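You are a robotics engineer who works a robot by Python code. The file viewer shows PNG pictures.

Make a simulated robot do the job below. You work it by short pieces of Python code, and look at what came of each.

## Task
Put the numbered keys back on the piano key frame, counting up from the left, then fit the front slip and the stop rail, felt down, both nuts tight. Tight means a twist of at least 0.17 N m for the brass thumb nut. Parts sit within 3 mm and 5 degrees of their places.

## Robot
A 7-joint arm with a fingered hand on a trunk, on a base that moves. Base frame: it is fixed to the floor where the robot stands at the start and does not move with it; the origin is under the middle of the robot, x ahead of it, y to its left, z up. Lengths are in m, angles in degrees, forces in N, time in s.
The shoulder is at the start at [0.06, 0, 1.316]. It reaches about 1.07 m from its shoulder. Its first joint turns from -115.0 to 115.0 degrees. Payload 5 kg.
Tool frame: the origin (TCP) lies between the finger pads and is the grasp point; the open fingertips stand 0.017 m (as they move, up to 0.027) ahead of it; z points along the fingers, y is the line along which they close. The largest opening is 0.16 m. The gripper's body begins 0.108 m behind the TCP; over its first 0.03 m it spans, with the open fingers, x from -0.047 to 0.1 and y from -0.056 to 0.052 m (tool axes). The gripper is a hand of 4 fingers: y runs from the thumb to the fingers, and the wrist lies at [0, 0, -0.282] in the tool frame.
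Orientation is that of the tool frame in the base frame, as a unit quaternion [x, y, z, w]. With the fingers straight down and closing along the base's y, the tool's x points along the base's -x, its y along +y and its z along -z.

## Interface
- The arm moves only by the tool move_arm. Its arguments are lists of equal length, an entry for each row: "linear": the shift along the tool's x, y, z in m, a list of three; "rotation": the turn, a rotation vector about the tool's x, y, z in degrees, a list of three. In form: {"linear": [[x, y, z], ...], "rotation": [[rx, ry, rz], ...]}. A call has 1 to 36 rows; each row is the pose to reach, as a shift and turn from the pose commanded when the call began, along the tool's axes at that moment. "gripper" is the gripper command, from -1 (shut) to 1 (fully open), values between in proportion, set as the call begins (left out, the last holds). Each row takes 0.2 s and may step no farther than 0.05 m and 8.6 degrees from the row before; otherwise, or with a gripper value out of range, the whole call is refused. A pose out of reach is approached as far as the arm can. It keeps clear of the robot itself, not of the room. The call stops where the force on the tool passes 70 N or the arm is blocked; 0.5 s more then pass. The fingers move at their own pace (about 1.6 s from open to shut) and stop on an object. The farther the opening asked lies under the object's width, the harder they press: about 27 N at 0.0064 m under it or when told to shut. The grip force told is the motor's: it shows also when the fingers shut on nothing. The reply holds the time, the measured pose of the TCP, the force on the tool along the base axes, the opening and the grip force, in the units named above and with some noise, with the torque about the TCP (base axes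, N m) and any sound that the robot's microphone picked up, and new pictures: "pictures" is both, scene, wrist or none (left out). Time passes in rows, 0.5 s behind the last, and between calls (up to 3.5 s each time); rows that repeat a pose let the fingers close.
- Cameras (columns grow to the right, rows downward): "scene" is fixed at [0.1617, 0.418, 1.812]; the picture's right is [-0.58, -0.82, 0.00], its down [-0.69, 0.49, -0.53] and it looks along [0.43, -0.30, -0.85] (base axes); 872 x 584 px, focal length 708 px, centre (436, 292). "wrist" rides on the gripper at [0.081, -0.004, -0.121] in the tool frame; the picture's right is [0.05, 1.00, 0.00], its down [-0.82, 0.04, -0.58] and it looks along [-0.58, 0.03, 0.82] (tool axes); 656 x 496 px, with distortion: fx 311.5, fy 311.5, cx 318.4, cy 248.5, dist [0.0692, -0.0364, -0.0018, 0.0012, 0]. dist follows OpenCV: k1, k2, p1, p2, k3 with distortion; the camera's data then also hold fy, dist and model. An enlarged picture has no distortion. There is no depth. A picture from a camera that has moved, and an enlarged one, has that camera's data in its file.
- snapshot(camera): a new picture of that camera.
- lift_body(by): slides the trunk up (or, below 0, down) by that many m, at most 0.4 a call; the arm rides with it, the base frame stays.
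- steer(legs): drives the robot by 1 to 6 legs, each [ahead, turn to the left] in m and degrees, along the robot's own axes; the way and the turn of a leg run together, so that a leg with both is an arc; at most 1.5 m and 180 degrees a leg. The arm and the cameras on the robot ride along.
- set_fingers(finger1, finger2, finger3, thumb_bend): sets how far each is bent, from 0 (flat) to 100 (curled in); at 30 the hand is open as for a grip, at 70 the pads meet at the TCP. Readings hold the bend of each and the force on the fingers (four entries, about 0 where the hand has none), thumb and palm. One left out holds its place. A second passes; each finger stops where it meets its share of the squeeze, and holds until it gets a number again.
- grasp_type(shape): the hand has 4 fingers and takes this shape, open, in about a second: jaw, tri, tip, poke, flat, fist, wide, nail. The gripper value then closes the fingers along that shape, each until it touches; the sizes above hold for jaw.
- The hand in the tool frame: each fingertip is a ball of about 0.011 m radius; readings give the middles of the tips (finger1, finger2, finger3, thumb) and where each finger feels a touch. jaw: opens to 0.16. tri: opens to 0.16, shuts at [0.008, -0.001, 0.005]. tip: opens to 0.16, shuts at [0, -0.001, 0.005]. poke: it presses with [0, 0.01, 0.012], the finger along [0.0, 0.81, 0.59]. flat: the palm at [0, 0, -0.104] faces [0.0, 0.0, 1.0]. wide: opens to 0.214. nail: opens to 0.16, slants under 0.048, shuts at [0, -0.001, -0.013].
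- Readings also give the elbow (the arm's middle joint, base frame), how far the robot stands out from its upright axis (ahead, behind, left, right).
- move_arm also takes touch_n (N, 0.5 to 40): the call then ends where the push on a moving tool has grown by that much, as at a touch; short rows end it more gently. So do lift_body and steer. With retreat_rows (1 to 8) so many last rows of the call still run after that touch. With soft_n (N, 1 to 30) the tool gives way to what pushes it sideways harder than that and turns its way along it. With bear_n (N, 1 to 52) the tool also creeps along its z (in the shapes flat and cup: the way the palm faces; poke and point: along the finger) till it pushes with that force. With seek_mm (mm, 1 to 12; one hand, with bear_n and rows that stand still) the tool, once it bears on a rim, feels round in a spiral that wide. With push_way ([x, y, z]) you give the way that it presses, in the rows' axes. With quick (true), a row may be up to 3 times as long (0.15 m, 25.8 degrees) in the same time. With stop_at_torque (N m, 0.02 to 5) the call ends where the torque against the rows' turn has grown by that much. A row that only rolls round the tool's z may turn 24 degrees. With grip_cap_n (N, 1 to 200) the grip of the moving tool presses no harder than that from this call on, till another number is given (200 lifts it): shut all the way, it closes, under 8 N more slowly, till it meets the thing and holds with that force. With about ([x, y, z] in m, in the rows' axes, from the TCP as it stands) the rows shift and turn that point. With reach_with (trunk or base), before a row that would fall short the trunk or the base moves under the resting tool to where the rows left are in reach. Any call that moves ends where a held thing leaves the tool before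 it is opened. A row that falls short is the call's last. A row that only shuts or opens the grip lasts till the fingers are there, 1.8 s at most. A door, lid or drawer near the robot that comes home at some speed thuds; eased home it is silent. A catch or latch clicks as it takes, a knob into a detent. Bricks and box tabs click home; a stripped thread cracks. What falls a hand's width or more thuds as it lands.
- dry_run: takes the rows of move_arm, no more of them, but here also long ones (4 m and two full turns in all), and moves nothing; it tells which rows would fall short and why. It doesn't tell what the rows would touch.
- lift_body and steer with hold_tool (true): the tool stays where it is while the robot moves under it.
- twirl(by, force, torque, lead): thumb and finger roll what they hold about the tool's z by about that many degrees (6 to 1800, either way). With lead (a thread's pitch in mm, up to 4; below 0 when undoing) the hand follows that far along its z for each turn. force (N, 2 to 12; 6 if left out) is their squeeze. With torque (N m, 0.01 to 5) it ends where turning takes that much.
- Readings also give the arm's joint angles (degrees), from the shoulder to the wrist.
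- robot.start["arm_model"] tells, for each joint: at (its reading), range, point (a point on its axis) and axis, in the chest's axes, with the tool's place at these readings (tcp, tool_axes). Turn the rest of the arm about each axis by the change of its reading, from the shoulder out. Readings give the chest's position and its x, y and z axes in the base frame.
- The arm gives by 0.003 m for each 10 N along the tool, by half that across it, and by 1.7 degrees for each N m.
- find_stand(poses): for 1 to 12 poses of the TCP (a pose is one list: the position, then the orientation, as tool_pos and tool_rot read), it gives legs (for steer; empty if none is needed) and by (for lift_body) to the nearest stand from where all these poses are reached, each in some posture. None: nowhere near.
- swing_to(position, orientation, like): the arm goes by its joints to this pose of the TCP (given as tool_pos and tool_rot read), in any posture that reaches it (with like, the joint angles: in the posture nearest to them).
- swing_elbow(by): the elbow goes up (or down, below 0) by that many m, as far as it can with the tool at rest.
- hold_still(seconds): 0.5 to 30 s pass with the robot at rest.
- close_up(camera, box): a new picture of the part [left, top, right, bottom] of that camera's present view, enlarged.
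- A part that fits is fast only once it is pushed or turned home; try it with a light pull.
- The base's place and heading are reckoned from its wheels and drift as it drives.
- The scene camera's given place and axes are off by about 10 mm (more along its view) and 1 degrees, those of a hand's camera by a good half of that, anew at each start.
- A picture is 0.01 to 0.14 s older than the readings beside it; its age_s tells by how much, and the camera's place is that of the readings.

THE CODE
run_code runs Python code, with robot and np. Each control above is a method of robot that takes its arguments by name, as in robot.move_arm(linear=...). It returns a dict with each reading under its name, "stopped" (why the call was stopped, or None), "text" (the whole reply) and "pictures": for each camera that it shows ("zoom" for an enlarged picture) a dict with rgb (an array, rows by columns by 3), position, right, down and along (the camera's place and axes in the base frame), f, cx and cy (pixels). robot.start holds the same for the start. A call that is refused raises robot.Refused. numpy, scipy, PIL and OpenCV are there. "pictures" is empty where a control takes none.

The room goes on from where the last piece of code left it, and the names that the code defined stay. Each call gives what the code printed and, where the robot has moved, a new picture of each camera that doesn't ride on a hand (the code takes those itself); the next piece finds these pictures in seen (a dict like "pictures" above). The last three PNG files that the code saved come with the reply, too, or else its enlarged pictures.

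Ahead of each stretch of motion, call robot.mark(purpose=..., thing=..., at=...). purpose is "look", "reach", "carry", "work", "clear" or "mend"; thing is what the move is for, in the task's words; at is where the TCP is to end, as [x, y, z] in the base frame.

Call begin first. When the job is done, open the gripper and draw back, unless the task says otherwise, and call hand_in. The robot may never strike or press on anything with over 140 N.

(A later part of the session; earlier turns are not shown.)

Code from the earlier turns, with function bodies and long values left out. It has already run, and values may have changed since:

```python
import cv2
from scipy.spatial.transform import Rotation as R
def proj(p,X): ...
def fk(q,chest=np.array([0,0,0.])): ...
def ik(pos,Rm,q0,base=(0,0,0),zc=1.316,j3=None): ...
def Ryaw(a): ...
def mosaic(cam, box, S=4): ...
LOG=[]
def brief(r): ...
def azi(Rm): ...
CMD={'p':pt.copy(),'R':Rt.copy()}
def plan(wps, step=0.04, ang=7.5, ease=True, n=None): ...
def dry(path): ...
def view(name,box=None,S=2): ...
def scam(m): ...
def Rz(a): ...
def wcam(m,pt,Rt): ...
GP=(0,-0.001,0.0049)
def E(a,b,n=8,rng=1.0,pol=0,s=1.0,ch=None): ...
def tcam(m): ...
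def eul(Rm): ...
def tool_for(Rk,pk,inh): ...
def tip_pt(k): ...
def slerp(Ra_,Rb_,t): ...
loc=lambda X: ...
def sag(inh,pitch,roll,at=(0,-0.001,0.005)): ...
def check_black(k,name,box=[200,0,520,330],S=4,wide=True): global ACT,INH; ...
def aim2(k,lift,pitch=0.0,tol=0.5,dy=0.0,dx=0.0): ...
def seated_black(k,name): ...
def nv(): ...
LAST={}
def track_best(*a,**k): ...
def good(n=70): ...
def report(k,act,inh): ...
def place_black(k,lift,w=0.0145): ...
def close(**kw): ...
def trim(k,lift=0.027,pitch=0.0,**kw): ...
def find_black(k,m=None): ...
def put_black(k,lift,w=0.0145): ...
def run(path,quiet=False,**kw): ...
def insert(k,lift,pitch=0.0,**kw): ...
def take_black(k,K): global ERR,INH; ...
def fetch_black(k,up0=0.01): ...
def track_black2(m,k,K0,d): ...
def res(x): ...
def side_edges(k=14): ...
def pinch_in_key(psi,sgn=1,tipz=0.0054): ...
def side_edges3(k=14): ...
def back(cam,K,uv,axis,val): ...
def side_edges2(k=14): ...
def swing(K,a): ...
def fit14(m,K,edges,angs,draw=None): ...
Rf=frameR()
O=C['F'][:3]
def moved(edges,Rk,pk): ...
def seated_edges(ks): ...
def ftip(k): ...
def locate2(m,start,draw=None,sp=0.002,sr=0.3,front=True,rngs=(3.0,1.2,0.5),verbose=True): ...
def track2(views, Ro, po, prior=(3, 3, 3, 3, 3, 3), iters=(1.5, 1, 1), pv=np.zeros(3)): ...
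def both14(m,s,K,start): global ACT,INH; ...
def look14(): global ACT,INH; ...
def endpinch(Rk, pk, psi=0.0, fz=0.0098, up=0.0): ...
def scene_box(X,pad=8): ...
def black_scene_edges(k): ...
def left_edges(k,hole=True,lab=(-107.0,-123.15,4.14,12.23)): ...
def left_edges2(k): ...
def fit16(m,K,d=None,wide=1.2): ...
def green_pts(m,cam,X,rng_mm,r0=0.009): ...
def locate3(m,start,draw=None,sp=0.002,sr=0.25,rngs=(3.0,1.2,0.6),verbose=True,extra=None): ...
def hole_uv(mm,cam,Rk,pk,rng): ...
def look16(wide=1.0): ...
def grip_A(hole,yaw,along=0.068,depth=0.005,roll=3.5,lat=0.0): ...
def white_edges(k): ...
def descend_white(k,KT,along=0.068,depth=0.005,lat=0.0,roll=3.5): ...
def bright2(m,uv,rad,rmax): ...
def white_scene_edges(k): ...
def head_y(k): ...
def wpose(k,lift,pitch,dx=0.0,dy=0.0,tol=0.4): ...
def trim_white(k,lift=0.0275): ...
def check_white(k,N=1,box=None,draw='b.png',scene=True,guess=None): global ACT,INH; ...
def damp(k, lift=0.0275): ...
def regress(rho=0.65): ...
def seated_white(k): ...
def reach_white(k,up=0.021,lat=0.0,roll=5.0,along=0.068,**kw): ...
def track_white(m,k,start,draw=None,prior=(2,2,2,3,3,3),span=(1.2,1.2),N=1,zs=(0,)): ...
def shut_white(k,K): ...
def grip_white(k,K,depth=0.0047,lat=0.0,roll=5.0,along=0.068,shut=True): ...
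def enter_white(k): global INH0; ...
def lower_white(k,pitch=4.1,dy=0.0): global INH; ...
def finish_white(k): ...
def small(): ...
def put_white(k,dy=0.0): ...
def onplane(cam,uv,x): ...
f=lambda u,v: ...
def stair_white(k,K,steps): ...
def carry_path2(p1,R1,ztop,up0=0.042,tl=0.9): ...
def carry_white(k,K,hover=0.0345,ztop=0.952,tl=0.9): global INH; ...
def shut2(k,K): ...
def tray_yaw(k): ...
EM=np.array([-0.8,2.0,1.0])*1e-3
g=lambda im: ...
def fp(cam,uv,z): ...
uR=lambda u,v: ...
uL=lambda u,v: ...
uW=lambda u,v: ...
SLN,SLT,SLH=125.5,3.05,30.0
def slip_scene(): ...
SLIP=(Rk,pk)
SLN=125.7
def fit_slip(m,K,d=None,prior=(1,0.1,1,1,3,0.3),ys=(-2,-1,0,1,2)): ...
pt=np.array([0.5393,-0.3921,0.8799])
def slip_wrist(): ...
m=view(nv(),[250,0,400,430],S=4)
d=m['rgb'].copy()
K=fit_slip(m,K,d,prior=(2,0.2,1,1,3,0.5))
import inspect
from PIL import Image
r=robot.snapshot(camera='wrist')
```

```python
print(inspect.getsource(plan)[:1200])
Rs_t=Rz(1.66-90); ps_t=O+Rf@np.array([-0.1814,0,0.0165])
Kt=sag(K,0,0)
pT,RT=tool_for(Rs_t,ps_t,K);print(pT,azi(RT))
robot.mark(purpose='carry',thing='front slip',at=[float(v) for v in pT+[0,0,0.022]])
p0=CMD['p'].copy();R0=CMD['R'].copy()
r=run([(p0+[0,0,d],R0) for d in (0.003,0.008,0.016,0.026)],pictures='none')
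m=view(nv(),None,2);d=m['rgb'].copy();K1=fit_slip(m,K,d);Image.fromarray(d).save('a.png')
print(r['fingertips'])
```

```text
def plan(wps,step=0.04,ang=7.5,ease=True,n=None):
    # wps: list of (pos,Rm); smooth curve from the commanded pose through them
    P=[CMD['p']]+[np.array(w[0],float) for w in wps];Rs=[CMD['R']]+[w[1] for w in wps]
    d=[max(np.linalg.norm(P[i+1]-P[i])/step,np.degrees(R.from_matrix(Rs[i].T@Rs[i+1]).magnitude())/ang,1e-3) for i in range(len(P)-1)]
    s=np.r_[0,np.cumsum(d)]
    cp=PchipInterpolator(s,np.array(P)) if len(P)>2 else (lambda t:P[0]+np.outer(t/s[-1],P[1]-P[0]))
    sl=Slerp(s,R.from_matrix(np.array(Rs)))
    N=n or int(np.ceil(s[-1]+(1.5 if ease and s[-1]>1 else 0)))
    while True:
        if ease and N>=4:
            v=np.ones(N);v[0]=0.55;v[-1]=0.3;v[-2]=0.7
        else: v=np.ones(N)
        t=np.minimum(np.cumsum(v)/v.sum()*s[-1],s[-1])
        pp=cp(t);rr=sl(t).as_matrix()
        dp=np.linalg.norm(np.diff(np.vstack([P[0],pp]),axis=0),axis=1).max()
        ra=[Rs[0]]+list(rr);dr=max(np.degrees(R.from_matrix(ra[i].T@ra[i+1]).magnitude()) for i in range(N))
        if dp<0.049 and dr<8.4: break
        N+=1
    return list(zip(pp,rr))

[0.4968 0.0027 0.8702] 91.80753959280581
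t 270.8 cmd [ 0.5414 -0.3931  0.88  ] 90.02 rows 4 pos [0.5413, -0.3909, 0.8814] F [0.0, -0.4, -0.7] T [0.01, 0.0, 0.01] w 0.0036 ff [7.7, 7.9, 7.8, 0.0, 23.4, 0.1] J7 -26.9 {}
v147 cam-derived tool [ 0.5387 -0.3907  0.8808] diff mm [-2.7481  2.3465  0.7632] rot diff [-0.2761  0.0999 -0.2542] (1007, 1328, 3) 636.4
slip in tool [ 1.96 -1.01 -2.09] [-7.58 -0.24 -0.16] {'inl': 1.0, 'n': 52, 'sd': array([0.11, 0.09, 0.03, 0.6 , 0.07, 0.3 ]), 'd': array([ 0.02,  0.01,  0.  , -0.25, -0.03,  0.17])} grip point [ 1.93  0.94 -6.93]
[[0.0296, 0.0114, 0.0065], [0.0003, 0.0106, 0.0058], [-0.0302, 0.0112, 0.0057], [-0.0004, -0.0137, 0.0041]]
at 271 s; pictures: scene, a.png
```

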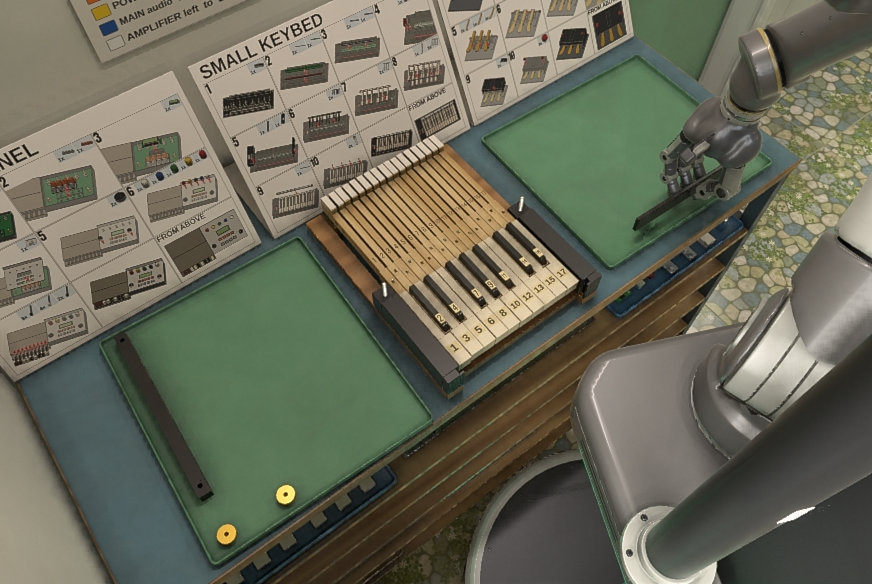

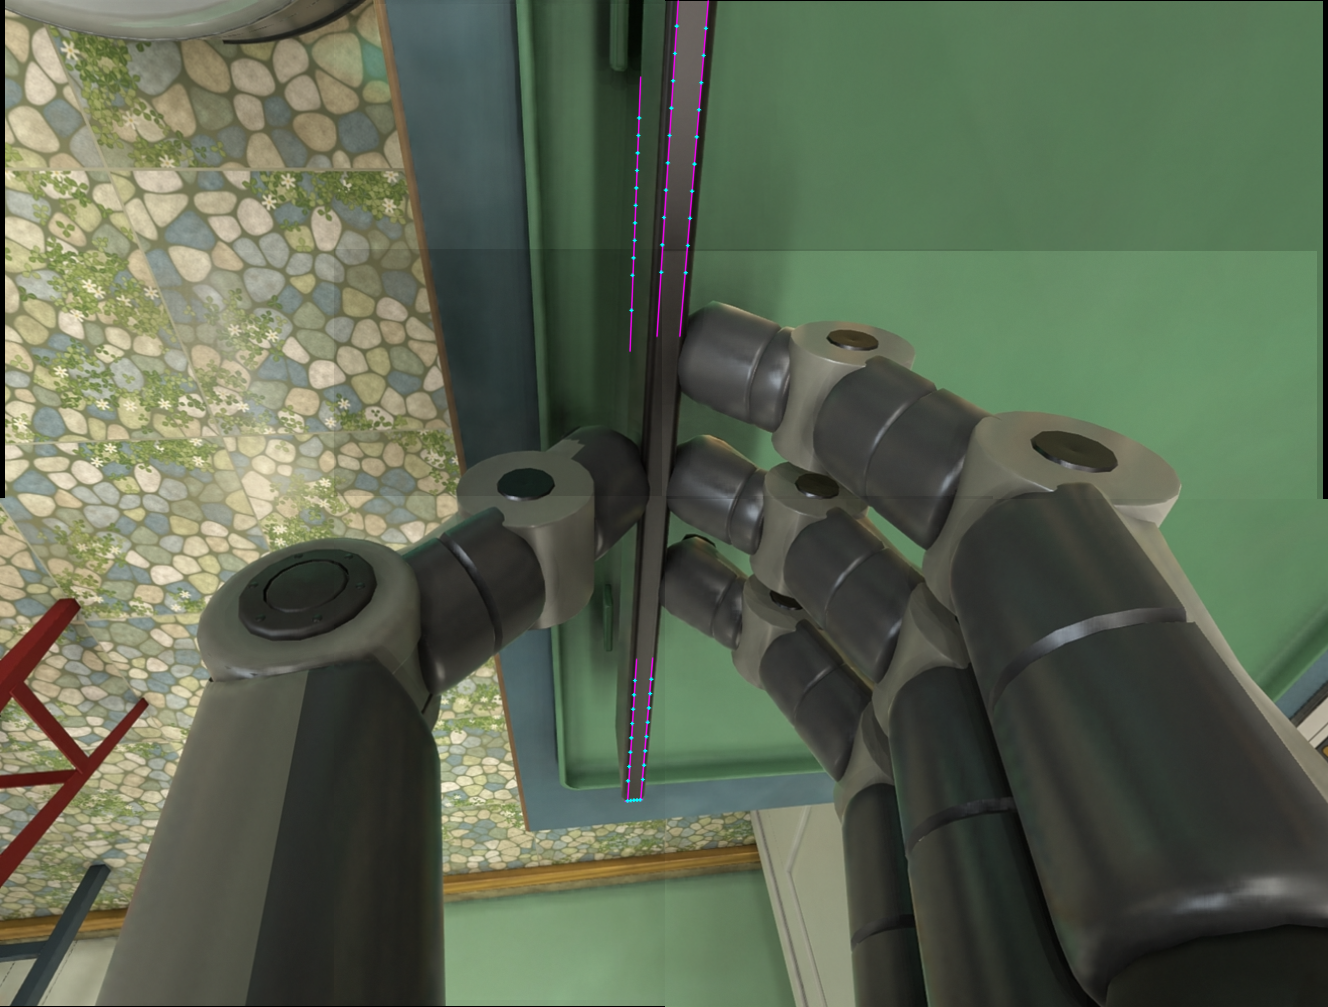

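```python
Kc=(Ryaw(180)@R.from_euler('xyz',[-6.2,-0.25,-0.14],degrees=True).as_matrix(),np.array([0.0018,-0.001,-0.0018]))
print(eul(Ryaw(180).T@Kc[0]))
hov=O+Rf@np.array([-0.1814,0,0.0275+0.030+0.008])
pH,RH=tool_for(Rs_t,hov,Kc);pH=pH-EM
p0=CMD['p'].copy();d=pH-p0;d[2]=0
zt=pH[2]+0.016
w=[(np.r_[(p0+d*0.10)[:2],p0[2]+0.034],slerp(CMD['R'],RH,0.1)),(np.r_[(p0+d*0.28)[:2],zt],slerp(CMD['R'],RH,0.3)),(np.r_[(p0+d*0.92)[:2],zt-0.003],RH),(pH,RH)]
path=plan(w,step=0.036)
for p,Rm in path:
    s=p+Rm@Kc[1];print(loc(s+Rm@Kc[0]@[-0.1257,0,-0.03]),loc(s+Rm@Kc[0]@[0.1257,0,-0.03]))
dry(path)
```

```text
[-6.2  -0.25 -0.14]
[-145.9 -257.3   11.3] [-153.5 -508.6   12.3]
[-148.5 -228.8   31.4] [-155.5 -480.1   32.3]
[-151.6 -195.2   44.4] [-157.9 -446.6   45.2]
[-154.9 -159.6   50.2] [-160.4 -411.    50.9]
[-158.1 -124.2   50.2] [-162.9 -375.6   50.8]
[-161.5  -88.2   50.1] [-165.4 -339.6   50.6]
[-164.8  -51.9   49.9] [-168.  -303.3   50.3]
[-168.1  -15.6   49.6] [-170.5 -267.    49.9]
[-171.5   20.5   49.1] [-173.1 -230.9   49.3]
[-174.7   56.    48.4] [-175.5 -195.4   48.5]
[-177.9   90.6   47.5] [-178.  -160.8   47.6]
[-179.9  113.9   39.6] [-179.9 -137.5   39.6]
[-180.7  123.7   34.5] [-180.7 -127.7   34.5]
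13 would fall short: row 9, 10, 11, 12, 13 (row 9: joint 4 at its end (1 is at the shoulder); short by 0.034 m and 0.0 degrees; the last pose is in reach with the trunk moved by -0.15 m; with reach_with the robot looks for a place from which the rows are in reach)
fingertips at the last pose, as now bent (base frame): [[0.508, 0.032, 0.915], [0.508, 0.002, 0.915], [0.509, -0.028, 0.915], [0.483, 0.001, 0.914]]
at 271 s; pictures: scene
```

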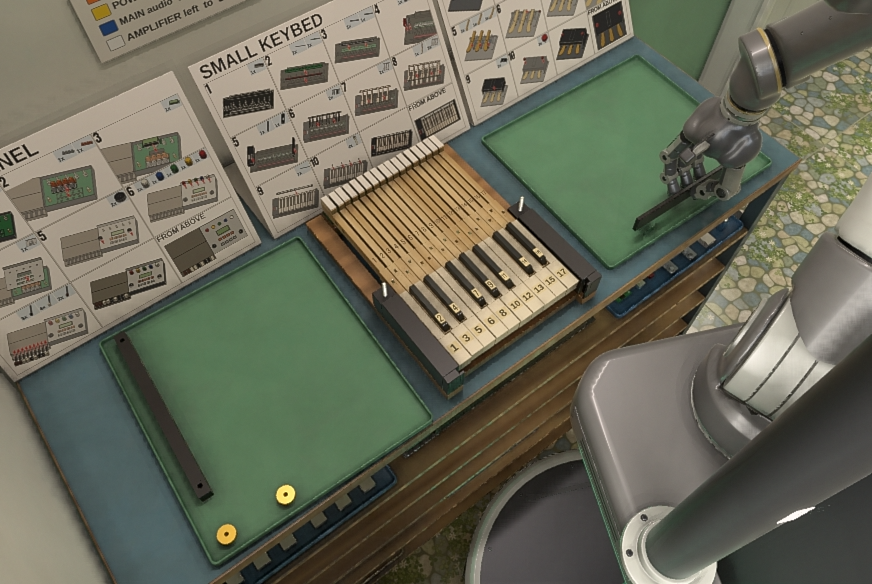

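```python
AM=robot.start['arm_model'];print(AM)
rr=LOG[-1][2];print({k:rr[k] for k in rr if k not in('text',)})
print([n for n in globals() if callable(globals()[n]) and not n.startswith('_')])
```

```text
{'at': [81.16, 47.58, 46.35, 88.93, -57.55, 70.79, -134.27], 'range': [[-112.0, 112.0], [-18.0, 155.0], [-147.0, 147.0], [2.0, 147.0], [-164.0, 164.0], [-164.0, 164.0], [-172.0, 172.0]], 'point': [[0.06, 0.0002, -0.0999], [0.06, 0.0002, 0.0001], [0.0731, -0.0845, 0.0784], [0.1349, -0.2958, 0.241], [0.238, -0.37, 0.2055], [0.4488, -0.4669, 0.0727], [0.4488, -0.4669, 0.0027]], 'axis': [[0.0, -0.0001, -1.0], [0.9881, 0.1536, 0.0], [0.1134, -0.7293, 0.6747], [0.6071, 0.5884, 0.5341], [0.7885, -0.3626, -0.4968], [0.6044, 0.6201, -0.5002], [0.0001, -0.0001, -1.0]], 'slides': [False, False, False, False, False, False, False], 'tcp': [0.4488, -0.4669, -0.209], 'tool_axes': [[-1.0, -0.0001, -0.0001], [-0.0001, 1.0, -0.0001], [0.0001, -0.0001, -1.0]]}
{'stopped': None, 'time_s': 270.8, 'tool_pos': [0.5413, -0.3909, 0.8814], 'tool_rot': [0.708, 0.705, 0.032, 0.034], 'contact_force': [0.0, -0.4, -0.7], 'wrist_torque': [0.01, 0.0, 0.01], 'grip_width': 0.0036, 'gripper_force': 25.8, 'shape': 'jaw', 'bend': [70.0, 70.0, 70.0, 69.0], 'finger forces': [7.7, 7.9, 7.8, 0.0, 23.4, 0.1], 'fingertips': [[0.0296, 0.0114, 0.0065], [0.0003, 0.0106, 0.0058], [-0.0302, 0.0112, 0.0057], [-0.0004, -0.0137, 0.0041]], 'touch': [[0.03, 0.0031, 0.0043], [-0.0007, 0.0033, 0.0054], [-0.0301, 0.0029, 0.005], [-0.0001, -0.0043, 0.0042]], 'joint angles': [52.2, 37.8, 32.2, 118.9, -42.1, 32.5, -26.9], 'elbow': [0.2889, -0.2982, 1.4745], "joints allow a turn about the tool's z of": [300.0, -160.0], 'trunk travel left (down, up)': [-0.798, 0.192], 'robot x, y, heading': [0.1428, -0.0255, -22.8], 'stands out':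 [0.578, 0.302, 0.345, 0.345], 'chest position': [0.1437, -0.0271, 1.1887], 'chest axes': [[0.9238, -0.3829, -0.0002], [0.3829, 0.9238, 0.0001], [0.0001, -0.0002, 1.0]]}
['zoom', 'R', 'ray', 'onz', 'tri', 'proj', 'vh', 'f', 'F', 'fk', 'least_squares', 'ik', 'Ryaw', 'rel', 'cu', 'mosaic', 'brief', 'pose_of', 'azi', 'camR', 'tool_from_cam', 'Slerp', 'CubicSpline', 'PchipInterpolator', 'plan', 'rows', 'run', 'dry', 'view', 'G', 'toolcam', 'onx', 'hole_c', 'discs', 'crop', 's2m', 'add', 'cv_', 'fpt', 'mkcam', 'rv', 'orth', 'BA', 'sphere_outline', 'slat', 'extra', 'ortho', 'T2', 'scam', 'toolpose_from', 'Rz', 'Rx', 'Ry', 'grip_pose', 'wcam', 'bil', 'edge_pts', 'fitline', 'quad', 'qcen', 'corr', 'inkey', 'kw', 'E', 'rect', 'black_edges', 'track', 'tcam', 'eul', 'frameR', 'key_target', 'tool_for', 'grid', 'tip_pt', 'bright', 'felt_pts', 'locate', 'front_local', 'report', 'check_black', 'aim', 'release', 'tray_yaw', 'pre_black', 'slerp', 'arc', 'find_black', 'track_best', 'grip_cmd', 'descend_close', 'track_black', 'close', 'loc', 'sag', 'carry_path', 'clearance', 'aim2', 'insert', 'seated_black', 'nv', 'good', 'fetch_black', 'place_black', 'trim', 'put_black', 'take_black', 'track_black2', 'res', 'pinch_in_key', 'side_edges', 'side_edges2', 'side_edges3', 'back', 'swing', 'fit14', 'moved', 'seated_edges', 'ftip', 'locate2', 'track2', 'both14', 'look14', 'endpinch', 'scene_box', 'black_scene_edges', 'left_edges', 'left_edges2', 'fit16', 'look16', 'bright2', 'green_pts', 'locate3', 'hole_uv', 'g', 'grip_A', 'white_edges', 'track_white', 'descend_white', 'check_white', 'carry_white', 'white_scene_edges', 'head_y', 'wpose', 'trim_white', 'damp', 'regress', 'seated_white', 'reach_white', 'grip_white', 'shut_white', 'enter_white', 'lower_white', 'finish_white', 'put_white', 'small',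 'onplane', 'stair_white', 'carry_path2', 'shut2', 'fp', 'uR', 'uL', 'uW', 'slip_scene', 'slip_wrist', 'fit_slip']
at 271 s; pictures: none, as the robot has not moved
```

```python
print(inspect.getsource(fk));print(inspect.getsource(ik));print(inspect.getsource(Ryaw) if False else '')
print(Ryaw(0),Ryaw(90))
```

```text
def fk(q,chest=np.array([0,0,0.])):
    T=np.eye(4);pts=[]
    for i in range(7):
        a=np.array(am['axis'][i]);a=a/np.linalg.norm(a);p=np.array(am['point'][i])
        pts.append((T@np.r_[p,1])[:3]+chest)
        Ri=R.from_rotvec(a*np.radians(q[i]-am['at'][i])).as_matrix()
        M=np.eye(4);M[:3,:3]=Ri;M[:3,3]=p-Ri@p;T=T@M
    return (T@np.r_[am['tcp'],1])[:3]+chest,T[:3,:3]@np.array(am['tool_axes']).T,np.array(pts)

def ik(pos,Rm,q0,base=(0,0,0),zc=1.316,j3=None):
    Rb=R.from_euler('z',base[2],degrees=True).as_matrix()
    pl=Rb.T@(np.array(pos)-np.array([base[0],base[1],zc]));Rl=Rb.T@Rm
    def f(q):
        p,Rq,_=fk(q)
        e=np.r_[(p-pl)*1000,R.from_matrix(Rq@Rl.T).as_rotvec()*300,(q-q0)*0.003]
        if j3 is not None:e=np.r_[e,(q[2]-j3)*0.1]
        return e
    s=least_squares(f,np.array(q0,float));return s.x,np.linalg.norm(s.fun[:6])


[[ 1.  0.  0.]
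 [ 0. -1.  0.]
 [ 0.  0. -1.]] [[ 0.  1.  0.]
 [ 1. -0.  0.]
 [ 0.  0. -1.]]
at 271 s; pictures: none, as the robot has not moved
```

```python
q0=np.array(rr['joint angles']);base=(0.1437,-0.0271,-22.5)
poses={'now':(CMD['p'],CMD['R']),'slipH':(pH+[0,0,0.015],RH),'slipD':(pH-[0,0,0.03],RH),'rail0':(np.array([0.704,0.503,0.84]),Ryaw(0)),'rail180':(np.array([0.704,0.503,0.84]),Ryaw(180)),'rail180up':(np.array([0.704,0.503,0.90]),Ryaw(180)),'railP':(np.array([0.663,0.009,0.93]),Ryaw(91.7)),
 'nut0':(np.array([0.495,0.505,0.85]),Ryaw(120)),'nut1':(np.array([0.495,0.416,0.85]),Ryaw(120)),'sL':(np.array([0.659,0.144,0.93]),Ryaw(90)),'sR':(np.array([0.667,-0.126,0.93]),Ryaw(90))}
for dz in (0.19,0.15,-0.12,-0.15,-0.2):
    print('dz',dz);q=q0.copy()
    for n,(p,Rm) in poses.items():
        q,e=ik(p,Rm,q,base=base,zc=1.1887+dz,j3=30)
        pts=fk(q)[2]
        print('  ',n,q.round(0),round(e,1),'elbow',(Rz(-22.5)@pts[3]+[base[0],base[1],1.1887+dz]).round(2))
```

```text
dz 0.19
   now [ 52.  66.  30. 110. -86.  26.   9.] 0.0 elbow [ 0.32 -0.4   1.5 ]
   slipH [   2.   56.   30.  144. -141.   37.  116.] 0.0 elbow [ 0.52 -0.17  1.57]
   slipD [   4.   66.   30.  139. -147.   44.  113.] 0.0 elbow [ 0.54 -0.2   1.51]
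   rail0 [-67. 104.  30.  12. -54.  77. 119.] 5.6 elbow [0.45 0.22 1.25]
   rail180 [-67. 104.  30.  12. -54.  77. -61.] 5.6 elbow [0.45 0.22 1.25]
   rail180up [-62.  92.  30.  30. -55.  74. -55.] 0.0 elbow [0.48 0.21 1.33]
   railP [ -3.  58.  30. 113. -74.  32.  51.] 0.0 elbow [ 0.53 -0.15  1.55]
   nut0 [-66.  80.  30.  73. -62.  47.  48.] 0.0 elbow [0.47 0.23 1.41]
   nut1 [-57.  74.  30.  91. -71.  39.  61.] 0.0 elbow [0.5  0.18 1.45]
   sL [-20.  60.  30. 107. -69.  35.  61.] 0.0 elbow [ 0.55 -0.05  1.54]
   sR [ 13.  59.  30. 112. -73.  33.  34.] 0.0 elbow [ 0.49 -0.24  1.55]
dz 0.15
   now [ 52.  60.  30. 113. -77.  26.   3.] 0.0 elbow [ 0.32 -0.38  1.5 ]
   slipH [  -0.   47.   30.  147. -133.   30.  116.] 0.0 elbow [ 0.49 -0.15  1.58]
   slipD [   2.   57.   30.  143. -142.   38.  116.] 0.0 elbow [ 0.52 -0.17  1.52]
   rail0 [-64.  96.  30.  24. -55.  75. 123.] 0.0 elbow [0.47 0.22 1.27]
   rail180 [-64.  96.  30.  24. -55.  75. -57.] 0.0 elbow [0.47 0.22 1.27]
   rail180up [-61.  86.  30.  37. -55.  74. -53.] 0.0 elbow [0.49 0.21 1.33]
   railP [ -4.  52.  30. 115. -65.  33.  44.] 0.0 elbow [ 0.52 -0.14  1.55]
   nut0 [-65.  75.  30.  76. -59.  48.  47.] 0.0 elbow [0.47 0.22 1.41]
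   nut1 [-57.  69.  30.  94. -67.  39.  58.] 0.0 elbow [0.5  0.18 1.45]
   sL [-20.  54.  30. 109. -61.  36.  55.] 0.0 elbow [ 0.53 -0.04  1.54]
   sR [ 13.  53.  30. 114. -64.  33.  28.] 0.0 elbow [ 0.48 -0.22  1.55]
dz -0.12
   now [ 51.  22.  30. 117. -23.  47. -50.] 0.0 elbow [ 0.27 -0.22  1.41]
   slipH [  0. -14.  30. 145.  -2.  47. -14.] 0.0 elbow [ 0.15 -0.01  1.45]
   slipD [ -2.  -6.  30. 148.  -4.  36.  -6.] 0.0 elbow [ 0.2  -0.03  1.46]
   rail0 [-59.  66.  30.  45. -54.  88. 122.] 0.0 elbow [0.48 0.18 1.2 ]
   rail180 [-59.  66.  30.  45. -54.  88. -58.] 0.0 elbow [0.48 0.18 1.2 ]
   rail180up [-60.  63.  30.  42. -56.  96. -62.] 0.0 elbow [0.47 0.18 1.21]
   railP [ -4.  17.  30. 114. -27.  60.  -1.] 0.0 elbow [ 0.34 -0.08  1.43]
   nut0 [-65.  46.  30.  84. -43.  67.  30.] 0.0 elbow [0.41 0.17 1.32]
   nut1 [-57.  36.  30. 101. -38.  57.  30.] 0.0 elbow [0.4  0.11 1.36]
   sL [-20.  21.  30. 109. -30.  62.  17.] 0.0 elbow [ 0.37 -0.04  1.42]
   sR [ 13.  18.  30. 113. -28.  60. -16.] 0.0 elbow [ 0.34 -0.12  1.43]
dz -0.15
   now [ 51.  19.  30. 116. -21.  51. -53.] 0.0 elbow [ 0.26 -0.2   1.39]
   slipH [  2. -18.  30. 143.  -3.  55. -19.] 0.0 elbow [0.13 0.   1.42]
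   slipD [ -1. -11.  30. 146.  -3.  44. -12.] 0.0 elbow [ 0.17 -0.02  1.42]
   rail0 [-59.  64.  30.  44. -55.  92. 120.] 0.0 elbow [0.48 0.18 1.18]
   rail180 [-59.  64.  30.  44. -55.  92. -60.] 0.0 elbow [0.48 0.18 1.18]
   rail180up [-60.  62.  30.  39. -57. 101. -65.] 0.0 elbow [0.47 0.18 1.19]
   railP [ -3.  14.  30. 113. -26.  65.  -4.] 0.0 elbow [ 0.33 -0.07  1.4 ]
   nut0 [-65.  43.  30.  83. -43.  70.  28.] 0.0 elbow [0.4  0.16 1.3 ]
   nut1 [-57.  33.  30. 101. -37.  61.  27.] 0.0 elbow [0.39 0.1  1.34]
   sL [-20.  19.  30. 107. -29.  67.  14.] 0.0 elbow [ 0.36 -0.04  1.39]
   sR [ 13.  15.  30. 111. -27.  65. -19.] 0.0 elbow [ 0.32 -0.11  1.4 ]
dz -0.2
   now [ 52.  14.  30. 113. -20.  59. -58.] 0.0 elbow [ 0.25 -0.17  1.36]
   slipH [  5. -23.  30. 138.  -4.  67. -26.] 0.0 elbow [0.1  0.02 1.36]
   slipD [  2. -18.  30. 142.  -3.  56. -20.] 0.0 elbow [0.13 0.01 1.37]
   rail0 [100. -97.  30.  40.  76. 159.  57.] 0.0 elbow [0.42 0.27 0.97]
   rail180 [ 100.  -97.   30.   40.   76.  159. -123.] 0.0 elbow [0.42 0.27 0.97]
   rail180up [ 102.  -89.   30.   31.   74.  161. -123.] 0.0 elbow [0.43 0.26 1.03]
   railP [ 173.  -23.   30.  -86.   14.  272. -140.] 0.0 elbow [ 0.31 -0.1   1.36]
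   nut0 [ 110.  -51.   30.  -58.    4.  269. -110.] 0.0 elbow [0.4  0.14 1.26]
   nut1 [ 118.  -41.   30.  -75.    3.  278. -116.] 0.0 elbow [0.39 0.08 1.3 ]
   sL [ 155.  -28.   30.  -80.   13.  270. -121.] 0.0 elbow [ 0.35 -0.06  1.35]
   sR [ 189.  -24.   30.  -85.   14.  272. -154.] 0.0 elbow [ 0.3  -0.13  1.36]
at 271 s; pictures: none, as the robot has not moved
```

```python
r=robot.lift_body(by=0.17,hold_tool=True);brief(r);print(r['elbow'],r['trunk travel left (down, up)'])
print((np.array(r['tool_pos'])-CMD['p'])*1e3, eul(R.from_quat(r['tool_rot']).as_matrix()@CMD['R'].T))
m=view(nv(),None,2);d=m['rgb'].copy();K1=fit_slip(m,K1,d)
```

```text
t 274.0 stop None pos [0.5413, -0.3933, 0.8822] rot [0.708, 0.705, 0.032, 0.034] F [-0.5, 0.2, 0.5] T [-0.01, 0.0, 0.01] w 0.0036 gf 25.6
  J [38.4, 58.1, 15.2, 111.5, -51.6, 13.5, -9.0] chest [0.1433, -0.0264, 1.3578] ff [7.7, 7.9, 7.8, 0.1, 23.4, 0.1] tips [[0.0296, 0.0114, 0.0065], [0.0003, 0.0106, 0.0058], [-0.0302, 0.0112, 0.0057], [-0.0004, -0.0137, 0.0041]] {'touch': [[0.03, 0.003, 0.0054], [-0.0001, 0.003, 0.005], [-0.0287, 0.003, 0.0051], [0.0001, -0.0051, 0.0053]]}
[0.3806, -0.3518, 1.5279] [-0.968, 0.022]
[-0.1036 -0.2162  2.2128] [-0.1506  0.151  -0.2755]
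v148 cam-derived tool [ 0.5402 -0.3927  0.8809] diff mm [-1.237   0.411   0.9085] rot diff [-0.2432  0.1304 -0.2718] (1007, 1328, 3) 636.4
slip in tool [ 2.36 -1.02 -2.39] [-7.55 -0.23 -0.17] {'inl': 1.0, 'n': 52, 'sd': array([0.12, 0.09, 0.03, 0.58, 0.07, 0.28]), 'd': array([ 0.01,  0.01,  0.  , -0.21, -0.03,  0.13])} grip point [ 2.33  0.98 -7.23]
at 274 s; pictures: scene, 1605_zoom.png, 1606_zoom.png, 1607_zoom.png
```

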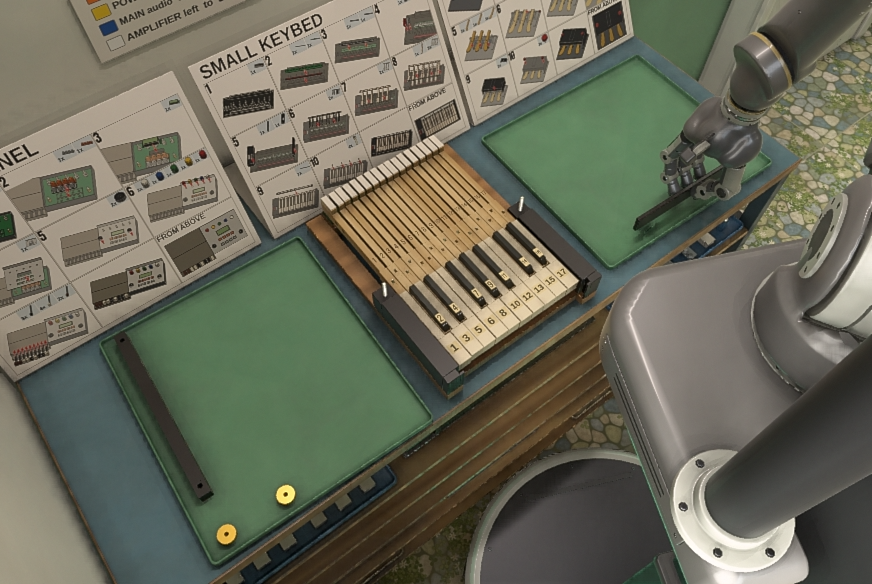

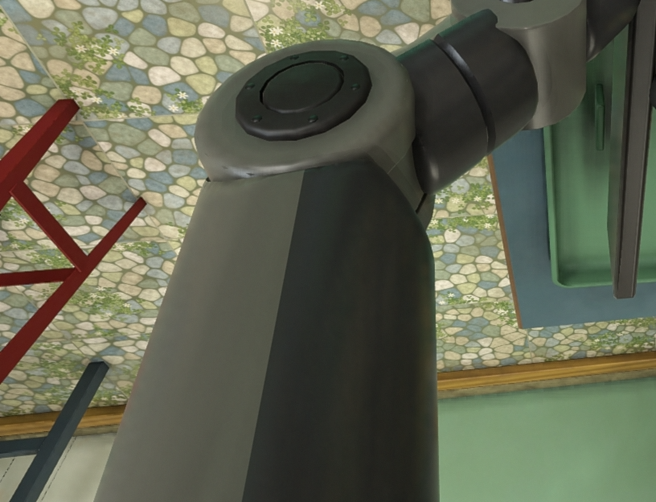

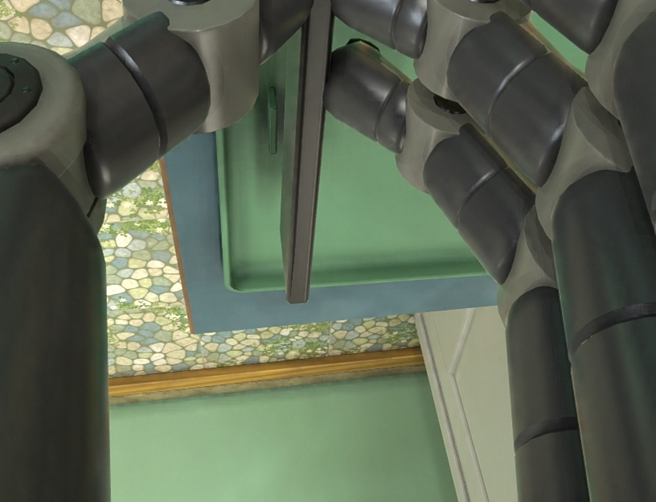

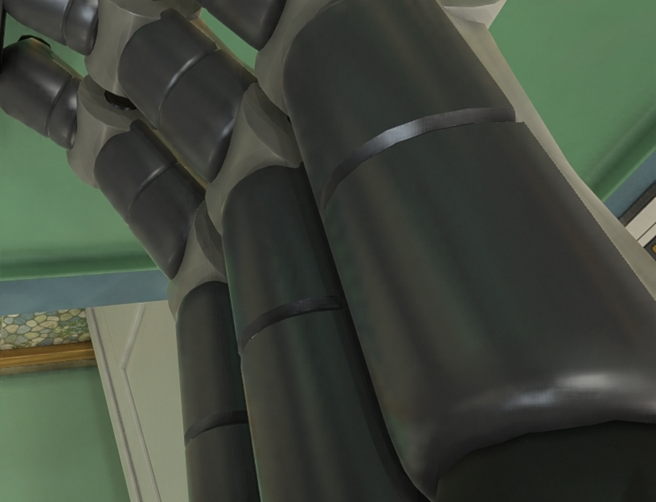

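```python
Image.fromarray(d[:10,:10]).save('a.png')
path=plan(w,step=0.036);dry(path)
q=np.array(r['joint angles'])
for p,Rm in path:
    q,e=ik(p,Rm,q,base=base,zc=1.3578);print(q.round(0),round(e,2))
```

```text
13 every row is in reach
fingertips at the last pose, as now bent (base frame): [[0.508, 0.032, 0.915], [0.509, 0.002, 0.915], [0.51, -0.028, 0.915], [0.484, 0.001, 0.914]]
[ 38.  56.  16. 114. -51.  13.  -8.] 0.0
[ 35.  51.  14. 119. -50.  11.  -5.] 0.0
[ 29.  48.  11. 124. -48.   7.  -0.] 0.0
[ 22.  46.   7. 129. -45.   2.   4.] 0.0
[ 13.  45.   2. 133. -40.  -3.   7.] 0.0
[  5.  44.  -2. 136. -35.  -8.   9.] 0.0
[ -3.  44.  -4. 139. -29. -12.  11.] 0.0
[-10.  44.  -5. 142. -22. -15.  13.] 0.0
[-17.  44.  -6. 143. -17. -17.  14.] 0.0
[-24.  45.  -5. 145. -11. -18.  16.] 0.0
[-31.  45.  -4. 145.  -6. -19.  18.] 0.0
[-35.  46.  -4. 145.  -2. -20.  20.] 0.0
[-37.  47.  -3. 144.  -1. -20.  21.] 0.0
at 274 s; pictures: scene, a.png
```

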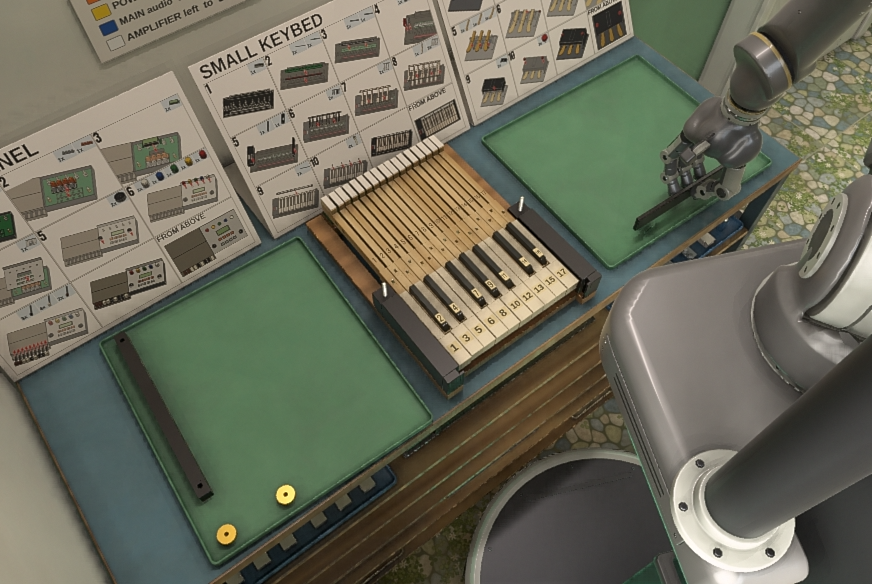

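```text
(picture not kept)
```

```python
robot.mark(purpose='carry',thing='front slip',at=[float(v) for v in pT+[0,0,0.022]])
r=run(path,pictures='none');print(r['joint angles'],r['chest position'])
m=view(nv(),None,2);d=m['rgb'].copy();K1=fit_slip(m,K1,d);Image.fromarray(d).save('a.png')
S0=(CMD['R']@Kc[0],CMD['p']+EM+CMD['R']@Kc[1])
pts=[S0[1]+S0[0]@np.array([x,0,z]) for x in(-0.14,0.14) for z in (0.01,-0.07)]
ms=mosaic('scene',scene_box(pts,20),5);ds=ms['rgb'].copy()
Rn,pn,inf=track2([(ms,scam(ms),slip_scene(),0.12,ds)],*S0,prior=(2,1,1,2,2,2),iters=(3,2,1.3,1))
print(loc(pn),eul(Rs_t.T@Rn),inf);Image.fromarray(ds).save('b.png')
```

```text
t 276.9 cmd [0.4976 0.0005 0.918 ] 91.83 rows 13 pos [0.4973, 0.0029, 0.9191] F [0.5, -0.4, -1.4] T [0.03, 0.02, -0.01] w 0.0032 ff [8.1, 7.9, 8.0, 0.0, 24.2, 0.0] J7 22.3 {}
[-37.6, 47.1, -4.0, 144.3, -1.5, -20.5, 22.3] [0.1434, -0.026, 1.3578]
v149 cam-derived tool [0.4963 0.0026 0.9186] diff mm [-1.324   2.0726  0.6728] rot diff [ 0.1252 -0.1804 -0.0193] (1007, 1328, 3) 636.4
slip in tool [ 3.01 -0.84 -2.37] [-7.39 -0.21 -0.  ] {'inl': 1.0, 'n': 53, 'sd': array([0.11, 0.09, 0.03, 0.55, 0.06, 0.25]), 'd': array([ 0.  , -0.01, -0.  , -0.1 , -0.01,  0.03])} grip point [ 2.99  0.78 -7.24]
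[-181.6    0.1   68. ] [-0.7938  0.4231  0.2844] {'inl': 0.9811320754716981, 'n': 53, 'per': [(52, 53)], 'sd': array([0.28, 0.26, 0.09, 0.6 , 0.58, 1.55]), 'd': array([-0.79,  0.42,  0.29, -0.11, -0.16,  2.54])}
at 277 s; pictures: scene, a.png, b.png
```

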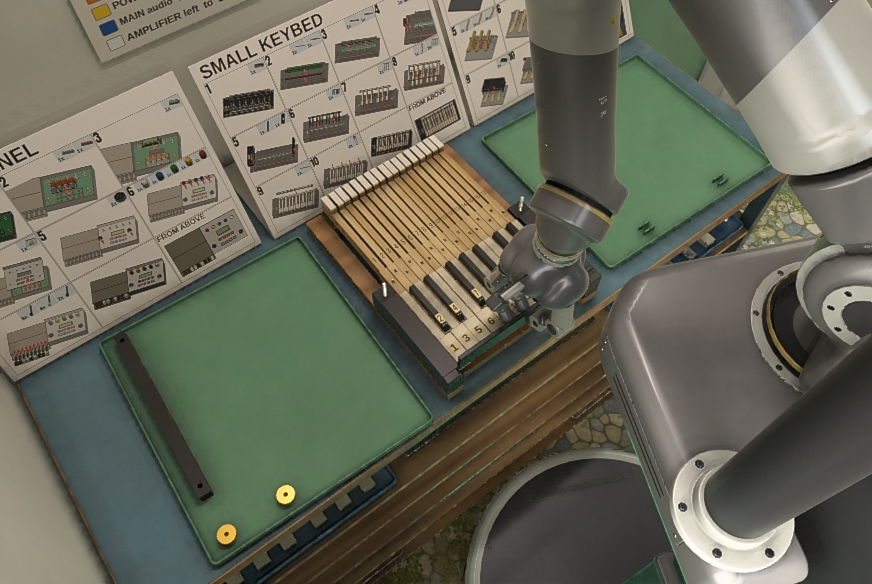

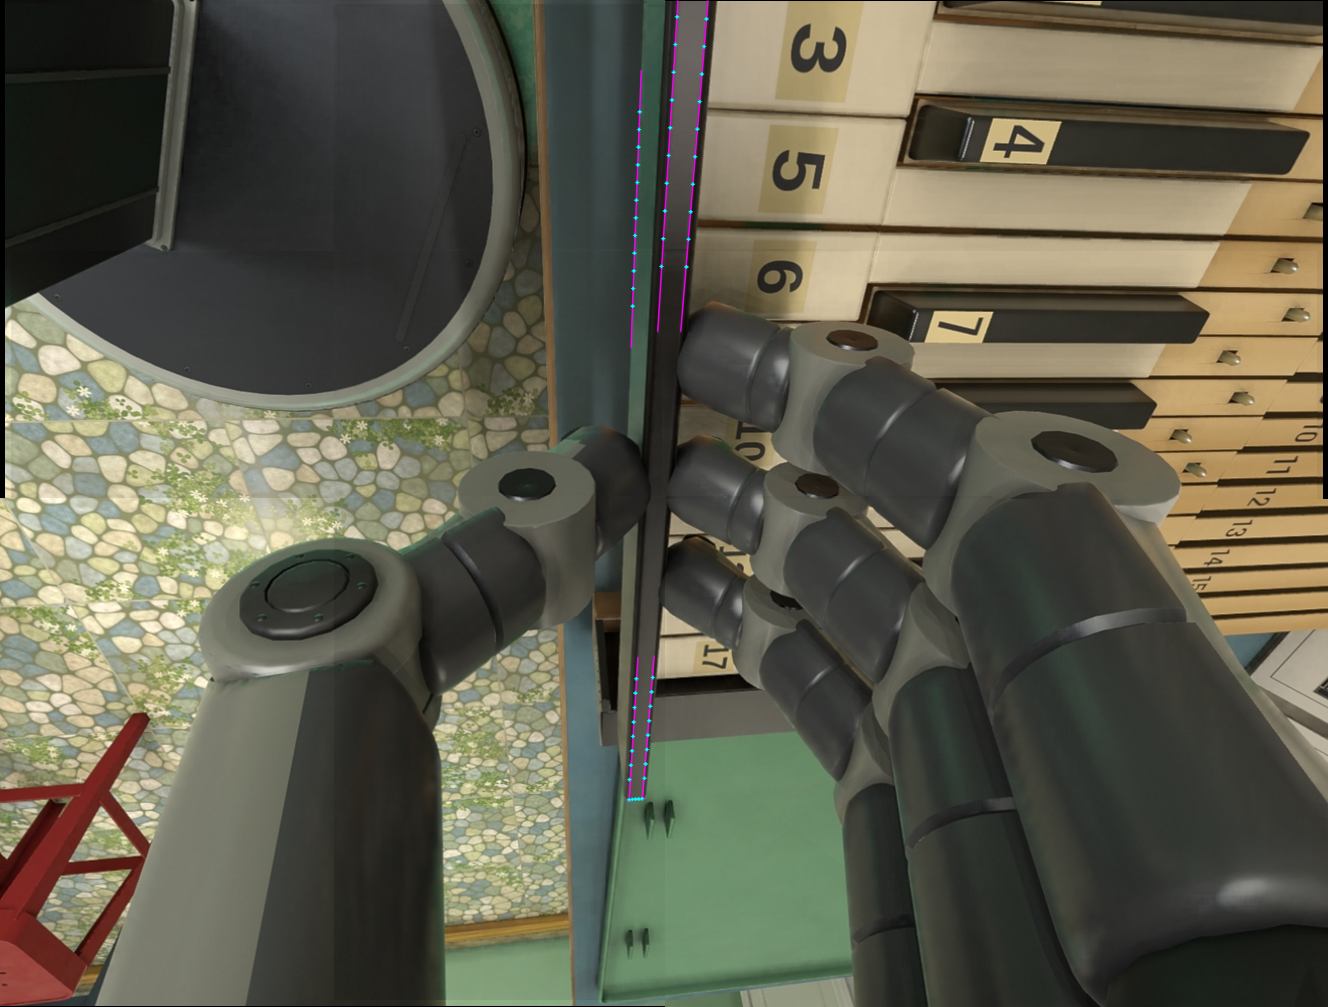

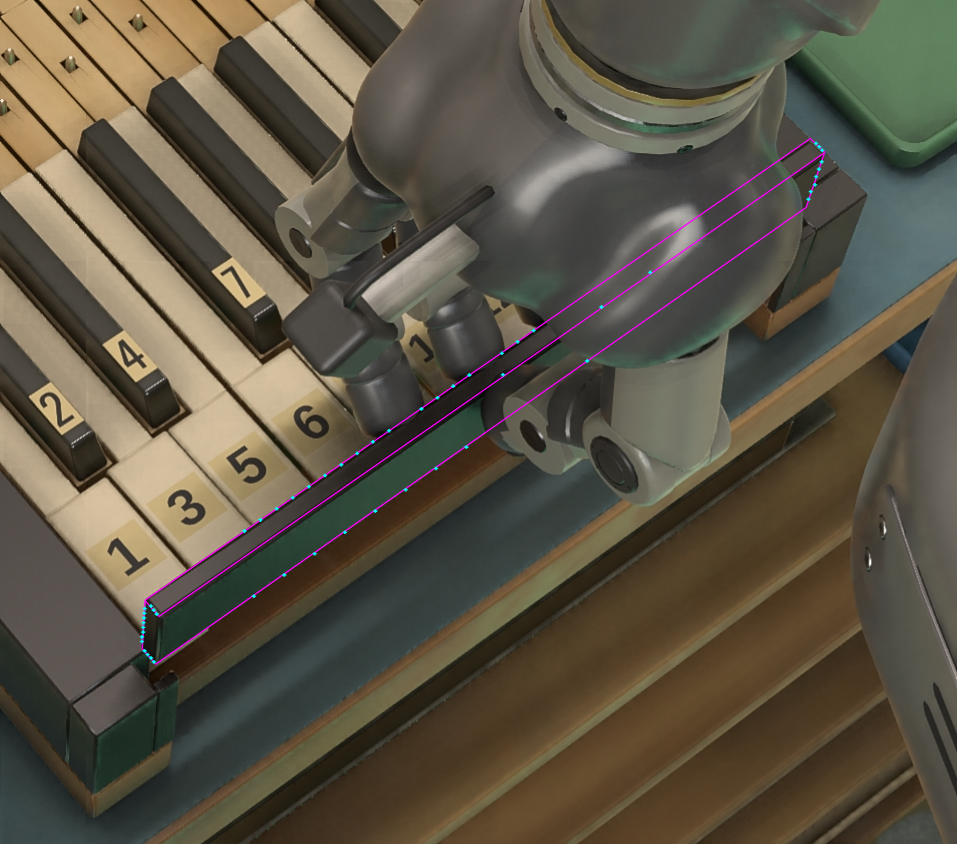

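```python
d=m['rgb'].copy()
pt,Rt=locate3(m,(CMD['p']+EM,CMD['R']),draw=d)
print((pt-CMD['p'])*1e3,eul(Rt@CMD['R'].T))
def slip_pose(m,ms,pt,Rt,S,d=None,ds=None):
    Rn,pn,inf=track2([(ms,scam(ms),slip_scene(),0.12,ds),(m,wcam(m,pt,Rt),slip_wrist()[:5],0.15,d)],*S,prior=(2,1,1,2,2,2),iters=(2,1.3,1))
    print('slip',loc(pn),eul(Rs_t.T@Rn).round(2),inf);print(' bottom ends',loc(pn+Rn@[-0.1257,0,-0.03]),loc(pn+Rn@[0.1257,0,-0.03]))
    return Rn,pn
S1=slip_pose(m,ms,pt,Rt,(Rt@Kc[0],pt+Rt@Kc[1]),d)
print('in hand',Rt.T@(S1[1]-pt)*1e3,eul(Ryaw(180).T@Rt.T@S1[0]))
ds=ms['rgb'].copy();cam=scam(ms)
for s in (1,-1):
    P=[O+Rf@np.array([x,s*y,0.0275]) for x,y in ((-0.1863,0.12),(-0.1863,0.1277),(-0.1766,0.1277),(-0.1766,0.12))]
    U=np.array([proj(cam,p) for p in P]);cv2.polylines(ds,[(U*16).astype(np.int32)],False,(255,255,0),1,cv2.LINE_AA,4)
    cw=wcam(m,pt,Rt);U=np.array([proj(cw,p) for p in P]);cv2.polylines(d,[(U*16).astype(np.int32)],False,(255,255,0),1,cv2.LINE_AA,4)
g=lambda im:np.clip(255*(im/255.)**0.6,0,255).astype(np.uint8)
a=cv2.resize(g(ds[590:740,90:240]),None,fx=4,fy=4,interpolation=cv2.INTER_CUBIC);b=cv2.resize(g(ds[120:270,740:890]),None,fx=4,fy=4,interpolation=cv2.INTER_CUBIC);c=cv2.resize(g(d[660:810,560:710]),None,fx=4,fy=4,interpolation=cv2.INTER_CUBIC)
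Image.fromarray(np.hstack([a,b,c])).save('a.png')
```

```text
locate: tips 6 med 0.20 felts 0 mean,sd None d [ 0.01 -0.11  0.05] [0.72 0.77 1.07] sd [0.17 0.24 0.18] [0.58 0.61 0.92]
[-0.0803  2.7704  2.0735] [ 0.0133 -0.1101  0.0541]
slip [-180.2   -1.1   64.6] [-1.24 -0.3   0.11] {'inl': 0.9504950495049505, 'n': 101, 'per': [(53, 58), (43, 43)], 'sd': array([0.26, 0.07, 0.03, 0.09, 0.06, 0.2 ]), 'd': array([-1.35, -0.31,  0.05,  1.89,  0.49, -1.97])}
 bottom ends [-181.1  124.4   33.9] [-180.6 -127.    35.3]
in hand [-0.0991 -0.7251  0.1988] [-7.5497 -0.556  -0.0503]
at 277 s; pictures: a.png
```

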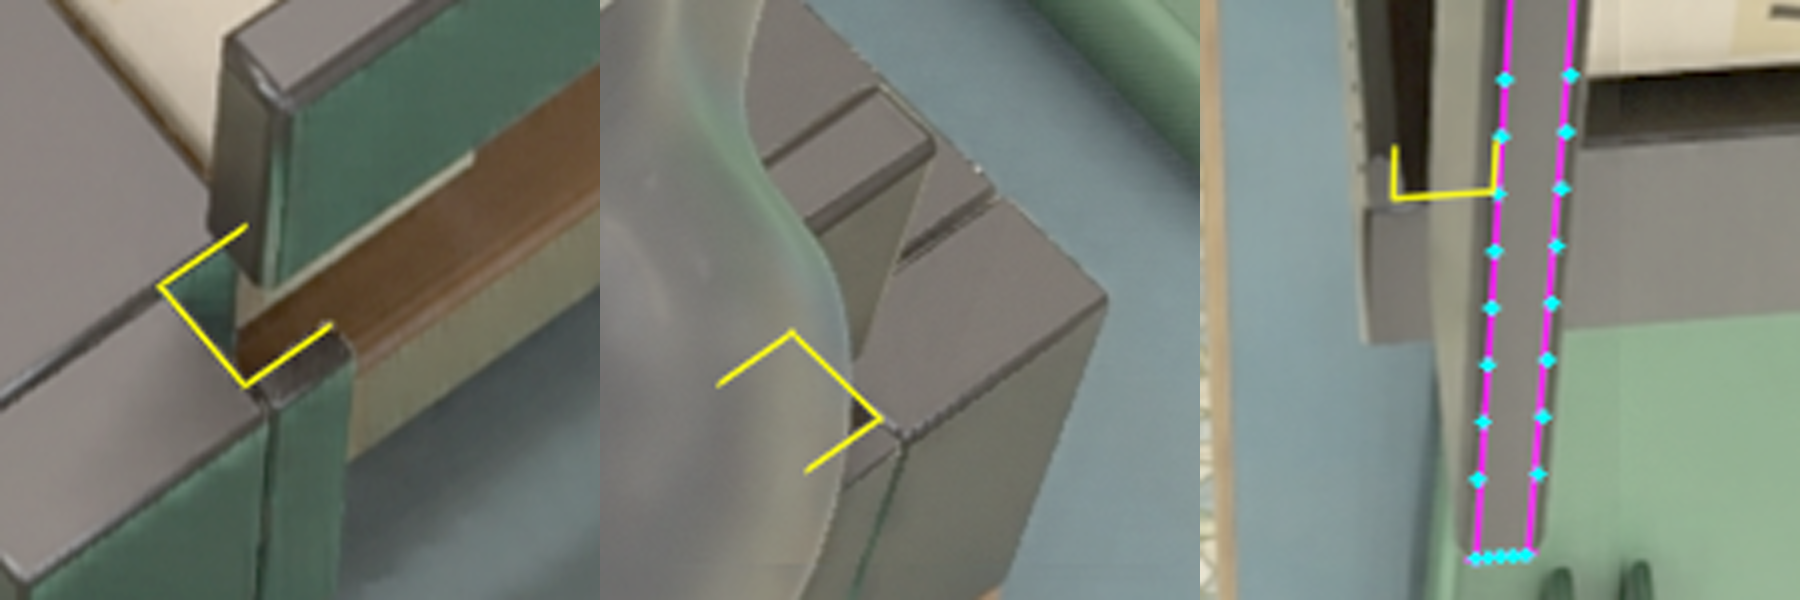

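```python
p0=CMD['p'].copy();R0=CMD['R'].copy()
p1=p0+Rf@np.array([-0.0003,0.0008,0])
path=[(p1-[0,0,dz],R0) for dz in (0.002,0.006,0.010,0.014,0.019,0.0244)]
dry(path)
r=run(path,touch_n=3,pictures='none');print(r['joint angles'])
m=view(nv(),None,2);d=m['rgb'].copy();K1=fit_slip(m,K1,d)
pt,Rt=locate3(m,(CMD['p']+EM,CMD['R']),draw=d);print((pt-CMD['p'])*1e3)
ms=mosaic('scene',scene_box(pts,20),5);ds=ms['rgb'].copy()
S2=slip_pose(m,ms,pt,Rt,(S1[0],S1[1]+CMD['p']-p0),None,None)
Image.fromarray(d).save('a.png');Image.fromarray(g(ds)).save('b.png')
```

```text
6 every row is in reach
fingertips at the last pose, as now bent (base frame): [[0.508, 0.033, 0.89], [0.509, 0.003, 0.89], [0.51, -0.027, 0.89], [0.484, 0.002, 0.89]]
t 278.5 cmd [0.4973 0.0013 0.8936] 91.83 rows 6 pos [0.4967, 0.0033, 0.8956] F [-0.7, 0.3, 2.6] T [-0.36, 0.01, 0.02] w 0.004 ff [8.0, 7.9, 9.1, 0.0, 25.6, 0.0] J7 22.7 {}
[-38.4, 51.9, -4.3, 142.2, 0.4, -23.4, 22.7]
v150 cam-derived tool [0.4959 0.0024 0.8948] diff mm [-1.3484  1.1111  1.2821] rot diff [-0.4627 -0.1308  0.164 ] (1007, 1328, 3) 636.4
slip in tool [ 3.4  -0.82 -2.11] [-6.66 -0.1   1.02] {'inl': 0.825, 'n': 40, 'sd': array([0.14, 0.1 , 0.04, 1.  , 0.07, 0.31]), 'd': array([-0.01, -0.01,  0.  ,  0.  ,  0.03, -0.1 ])} grip point [ 3.39  0.58 -6.99]
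locate: tips 4 med 0.17 felts 0 mean,sd None d [-0.45 -0.1   0.13] [ 0.79 -0.26  1.28] sd [0.27 0.25 0.25] [0.84 0.74 0.96]
[-0.0082  1.7388  2.2812]
slip [-180.8   -1.4   39.7] [-2.8  -0.92  0.65] {'inl': 0.7794117647058824, 'n': 68, 'per': [(33, 45), (20, 23)], 'sd': array([0.36, 0.13, 0.04, 0.16, 0.12, 0.33]), 'd': array([-1.56, -0.64,  0.51,  1.02, -0.33, -0.54])}
 bottom ends [-183.7  123.8    7.7] [-180.8 -127.5   11.7]
at 279 s; pictures: scene, a.png, b.png
```

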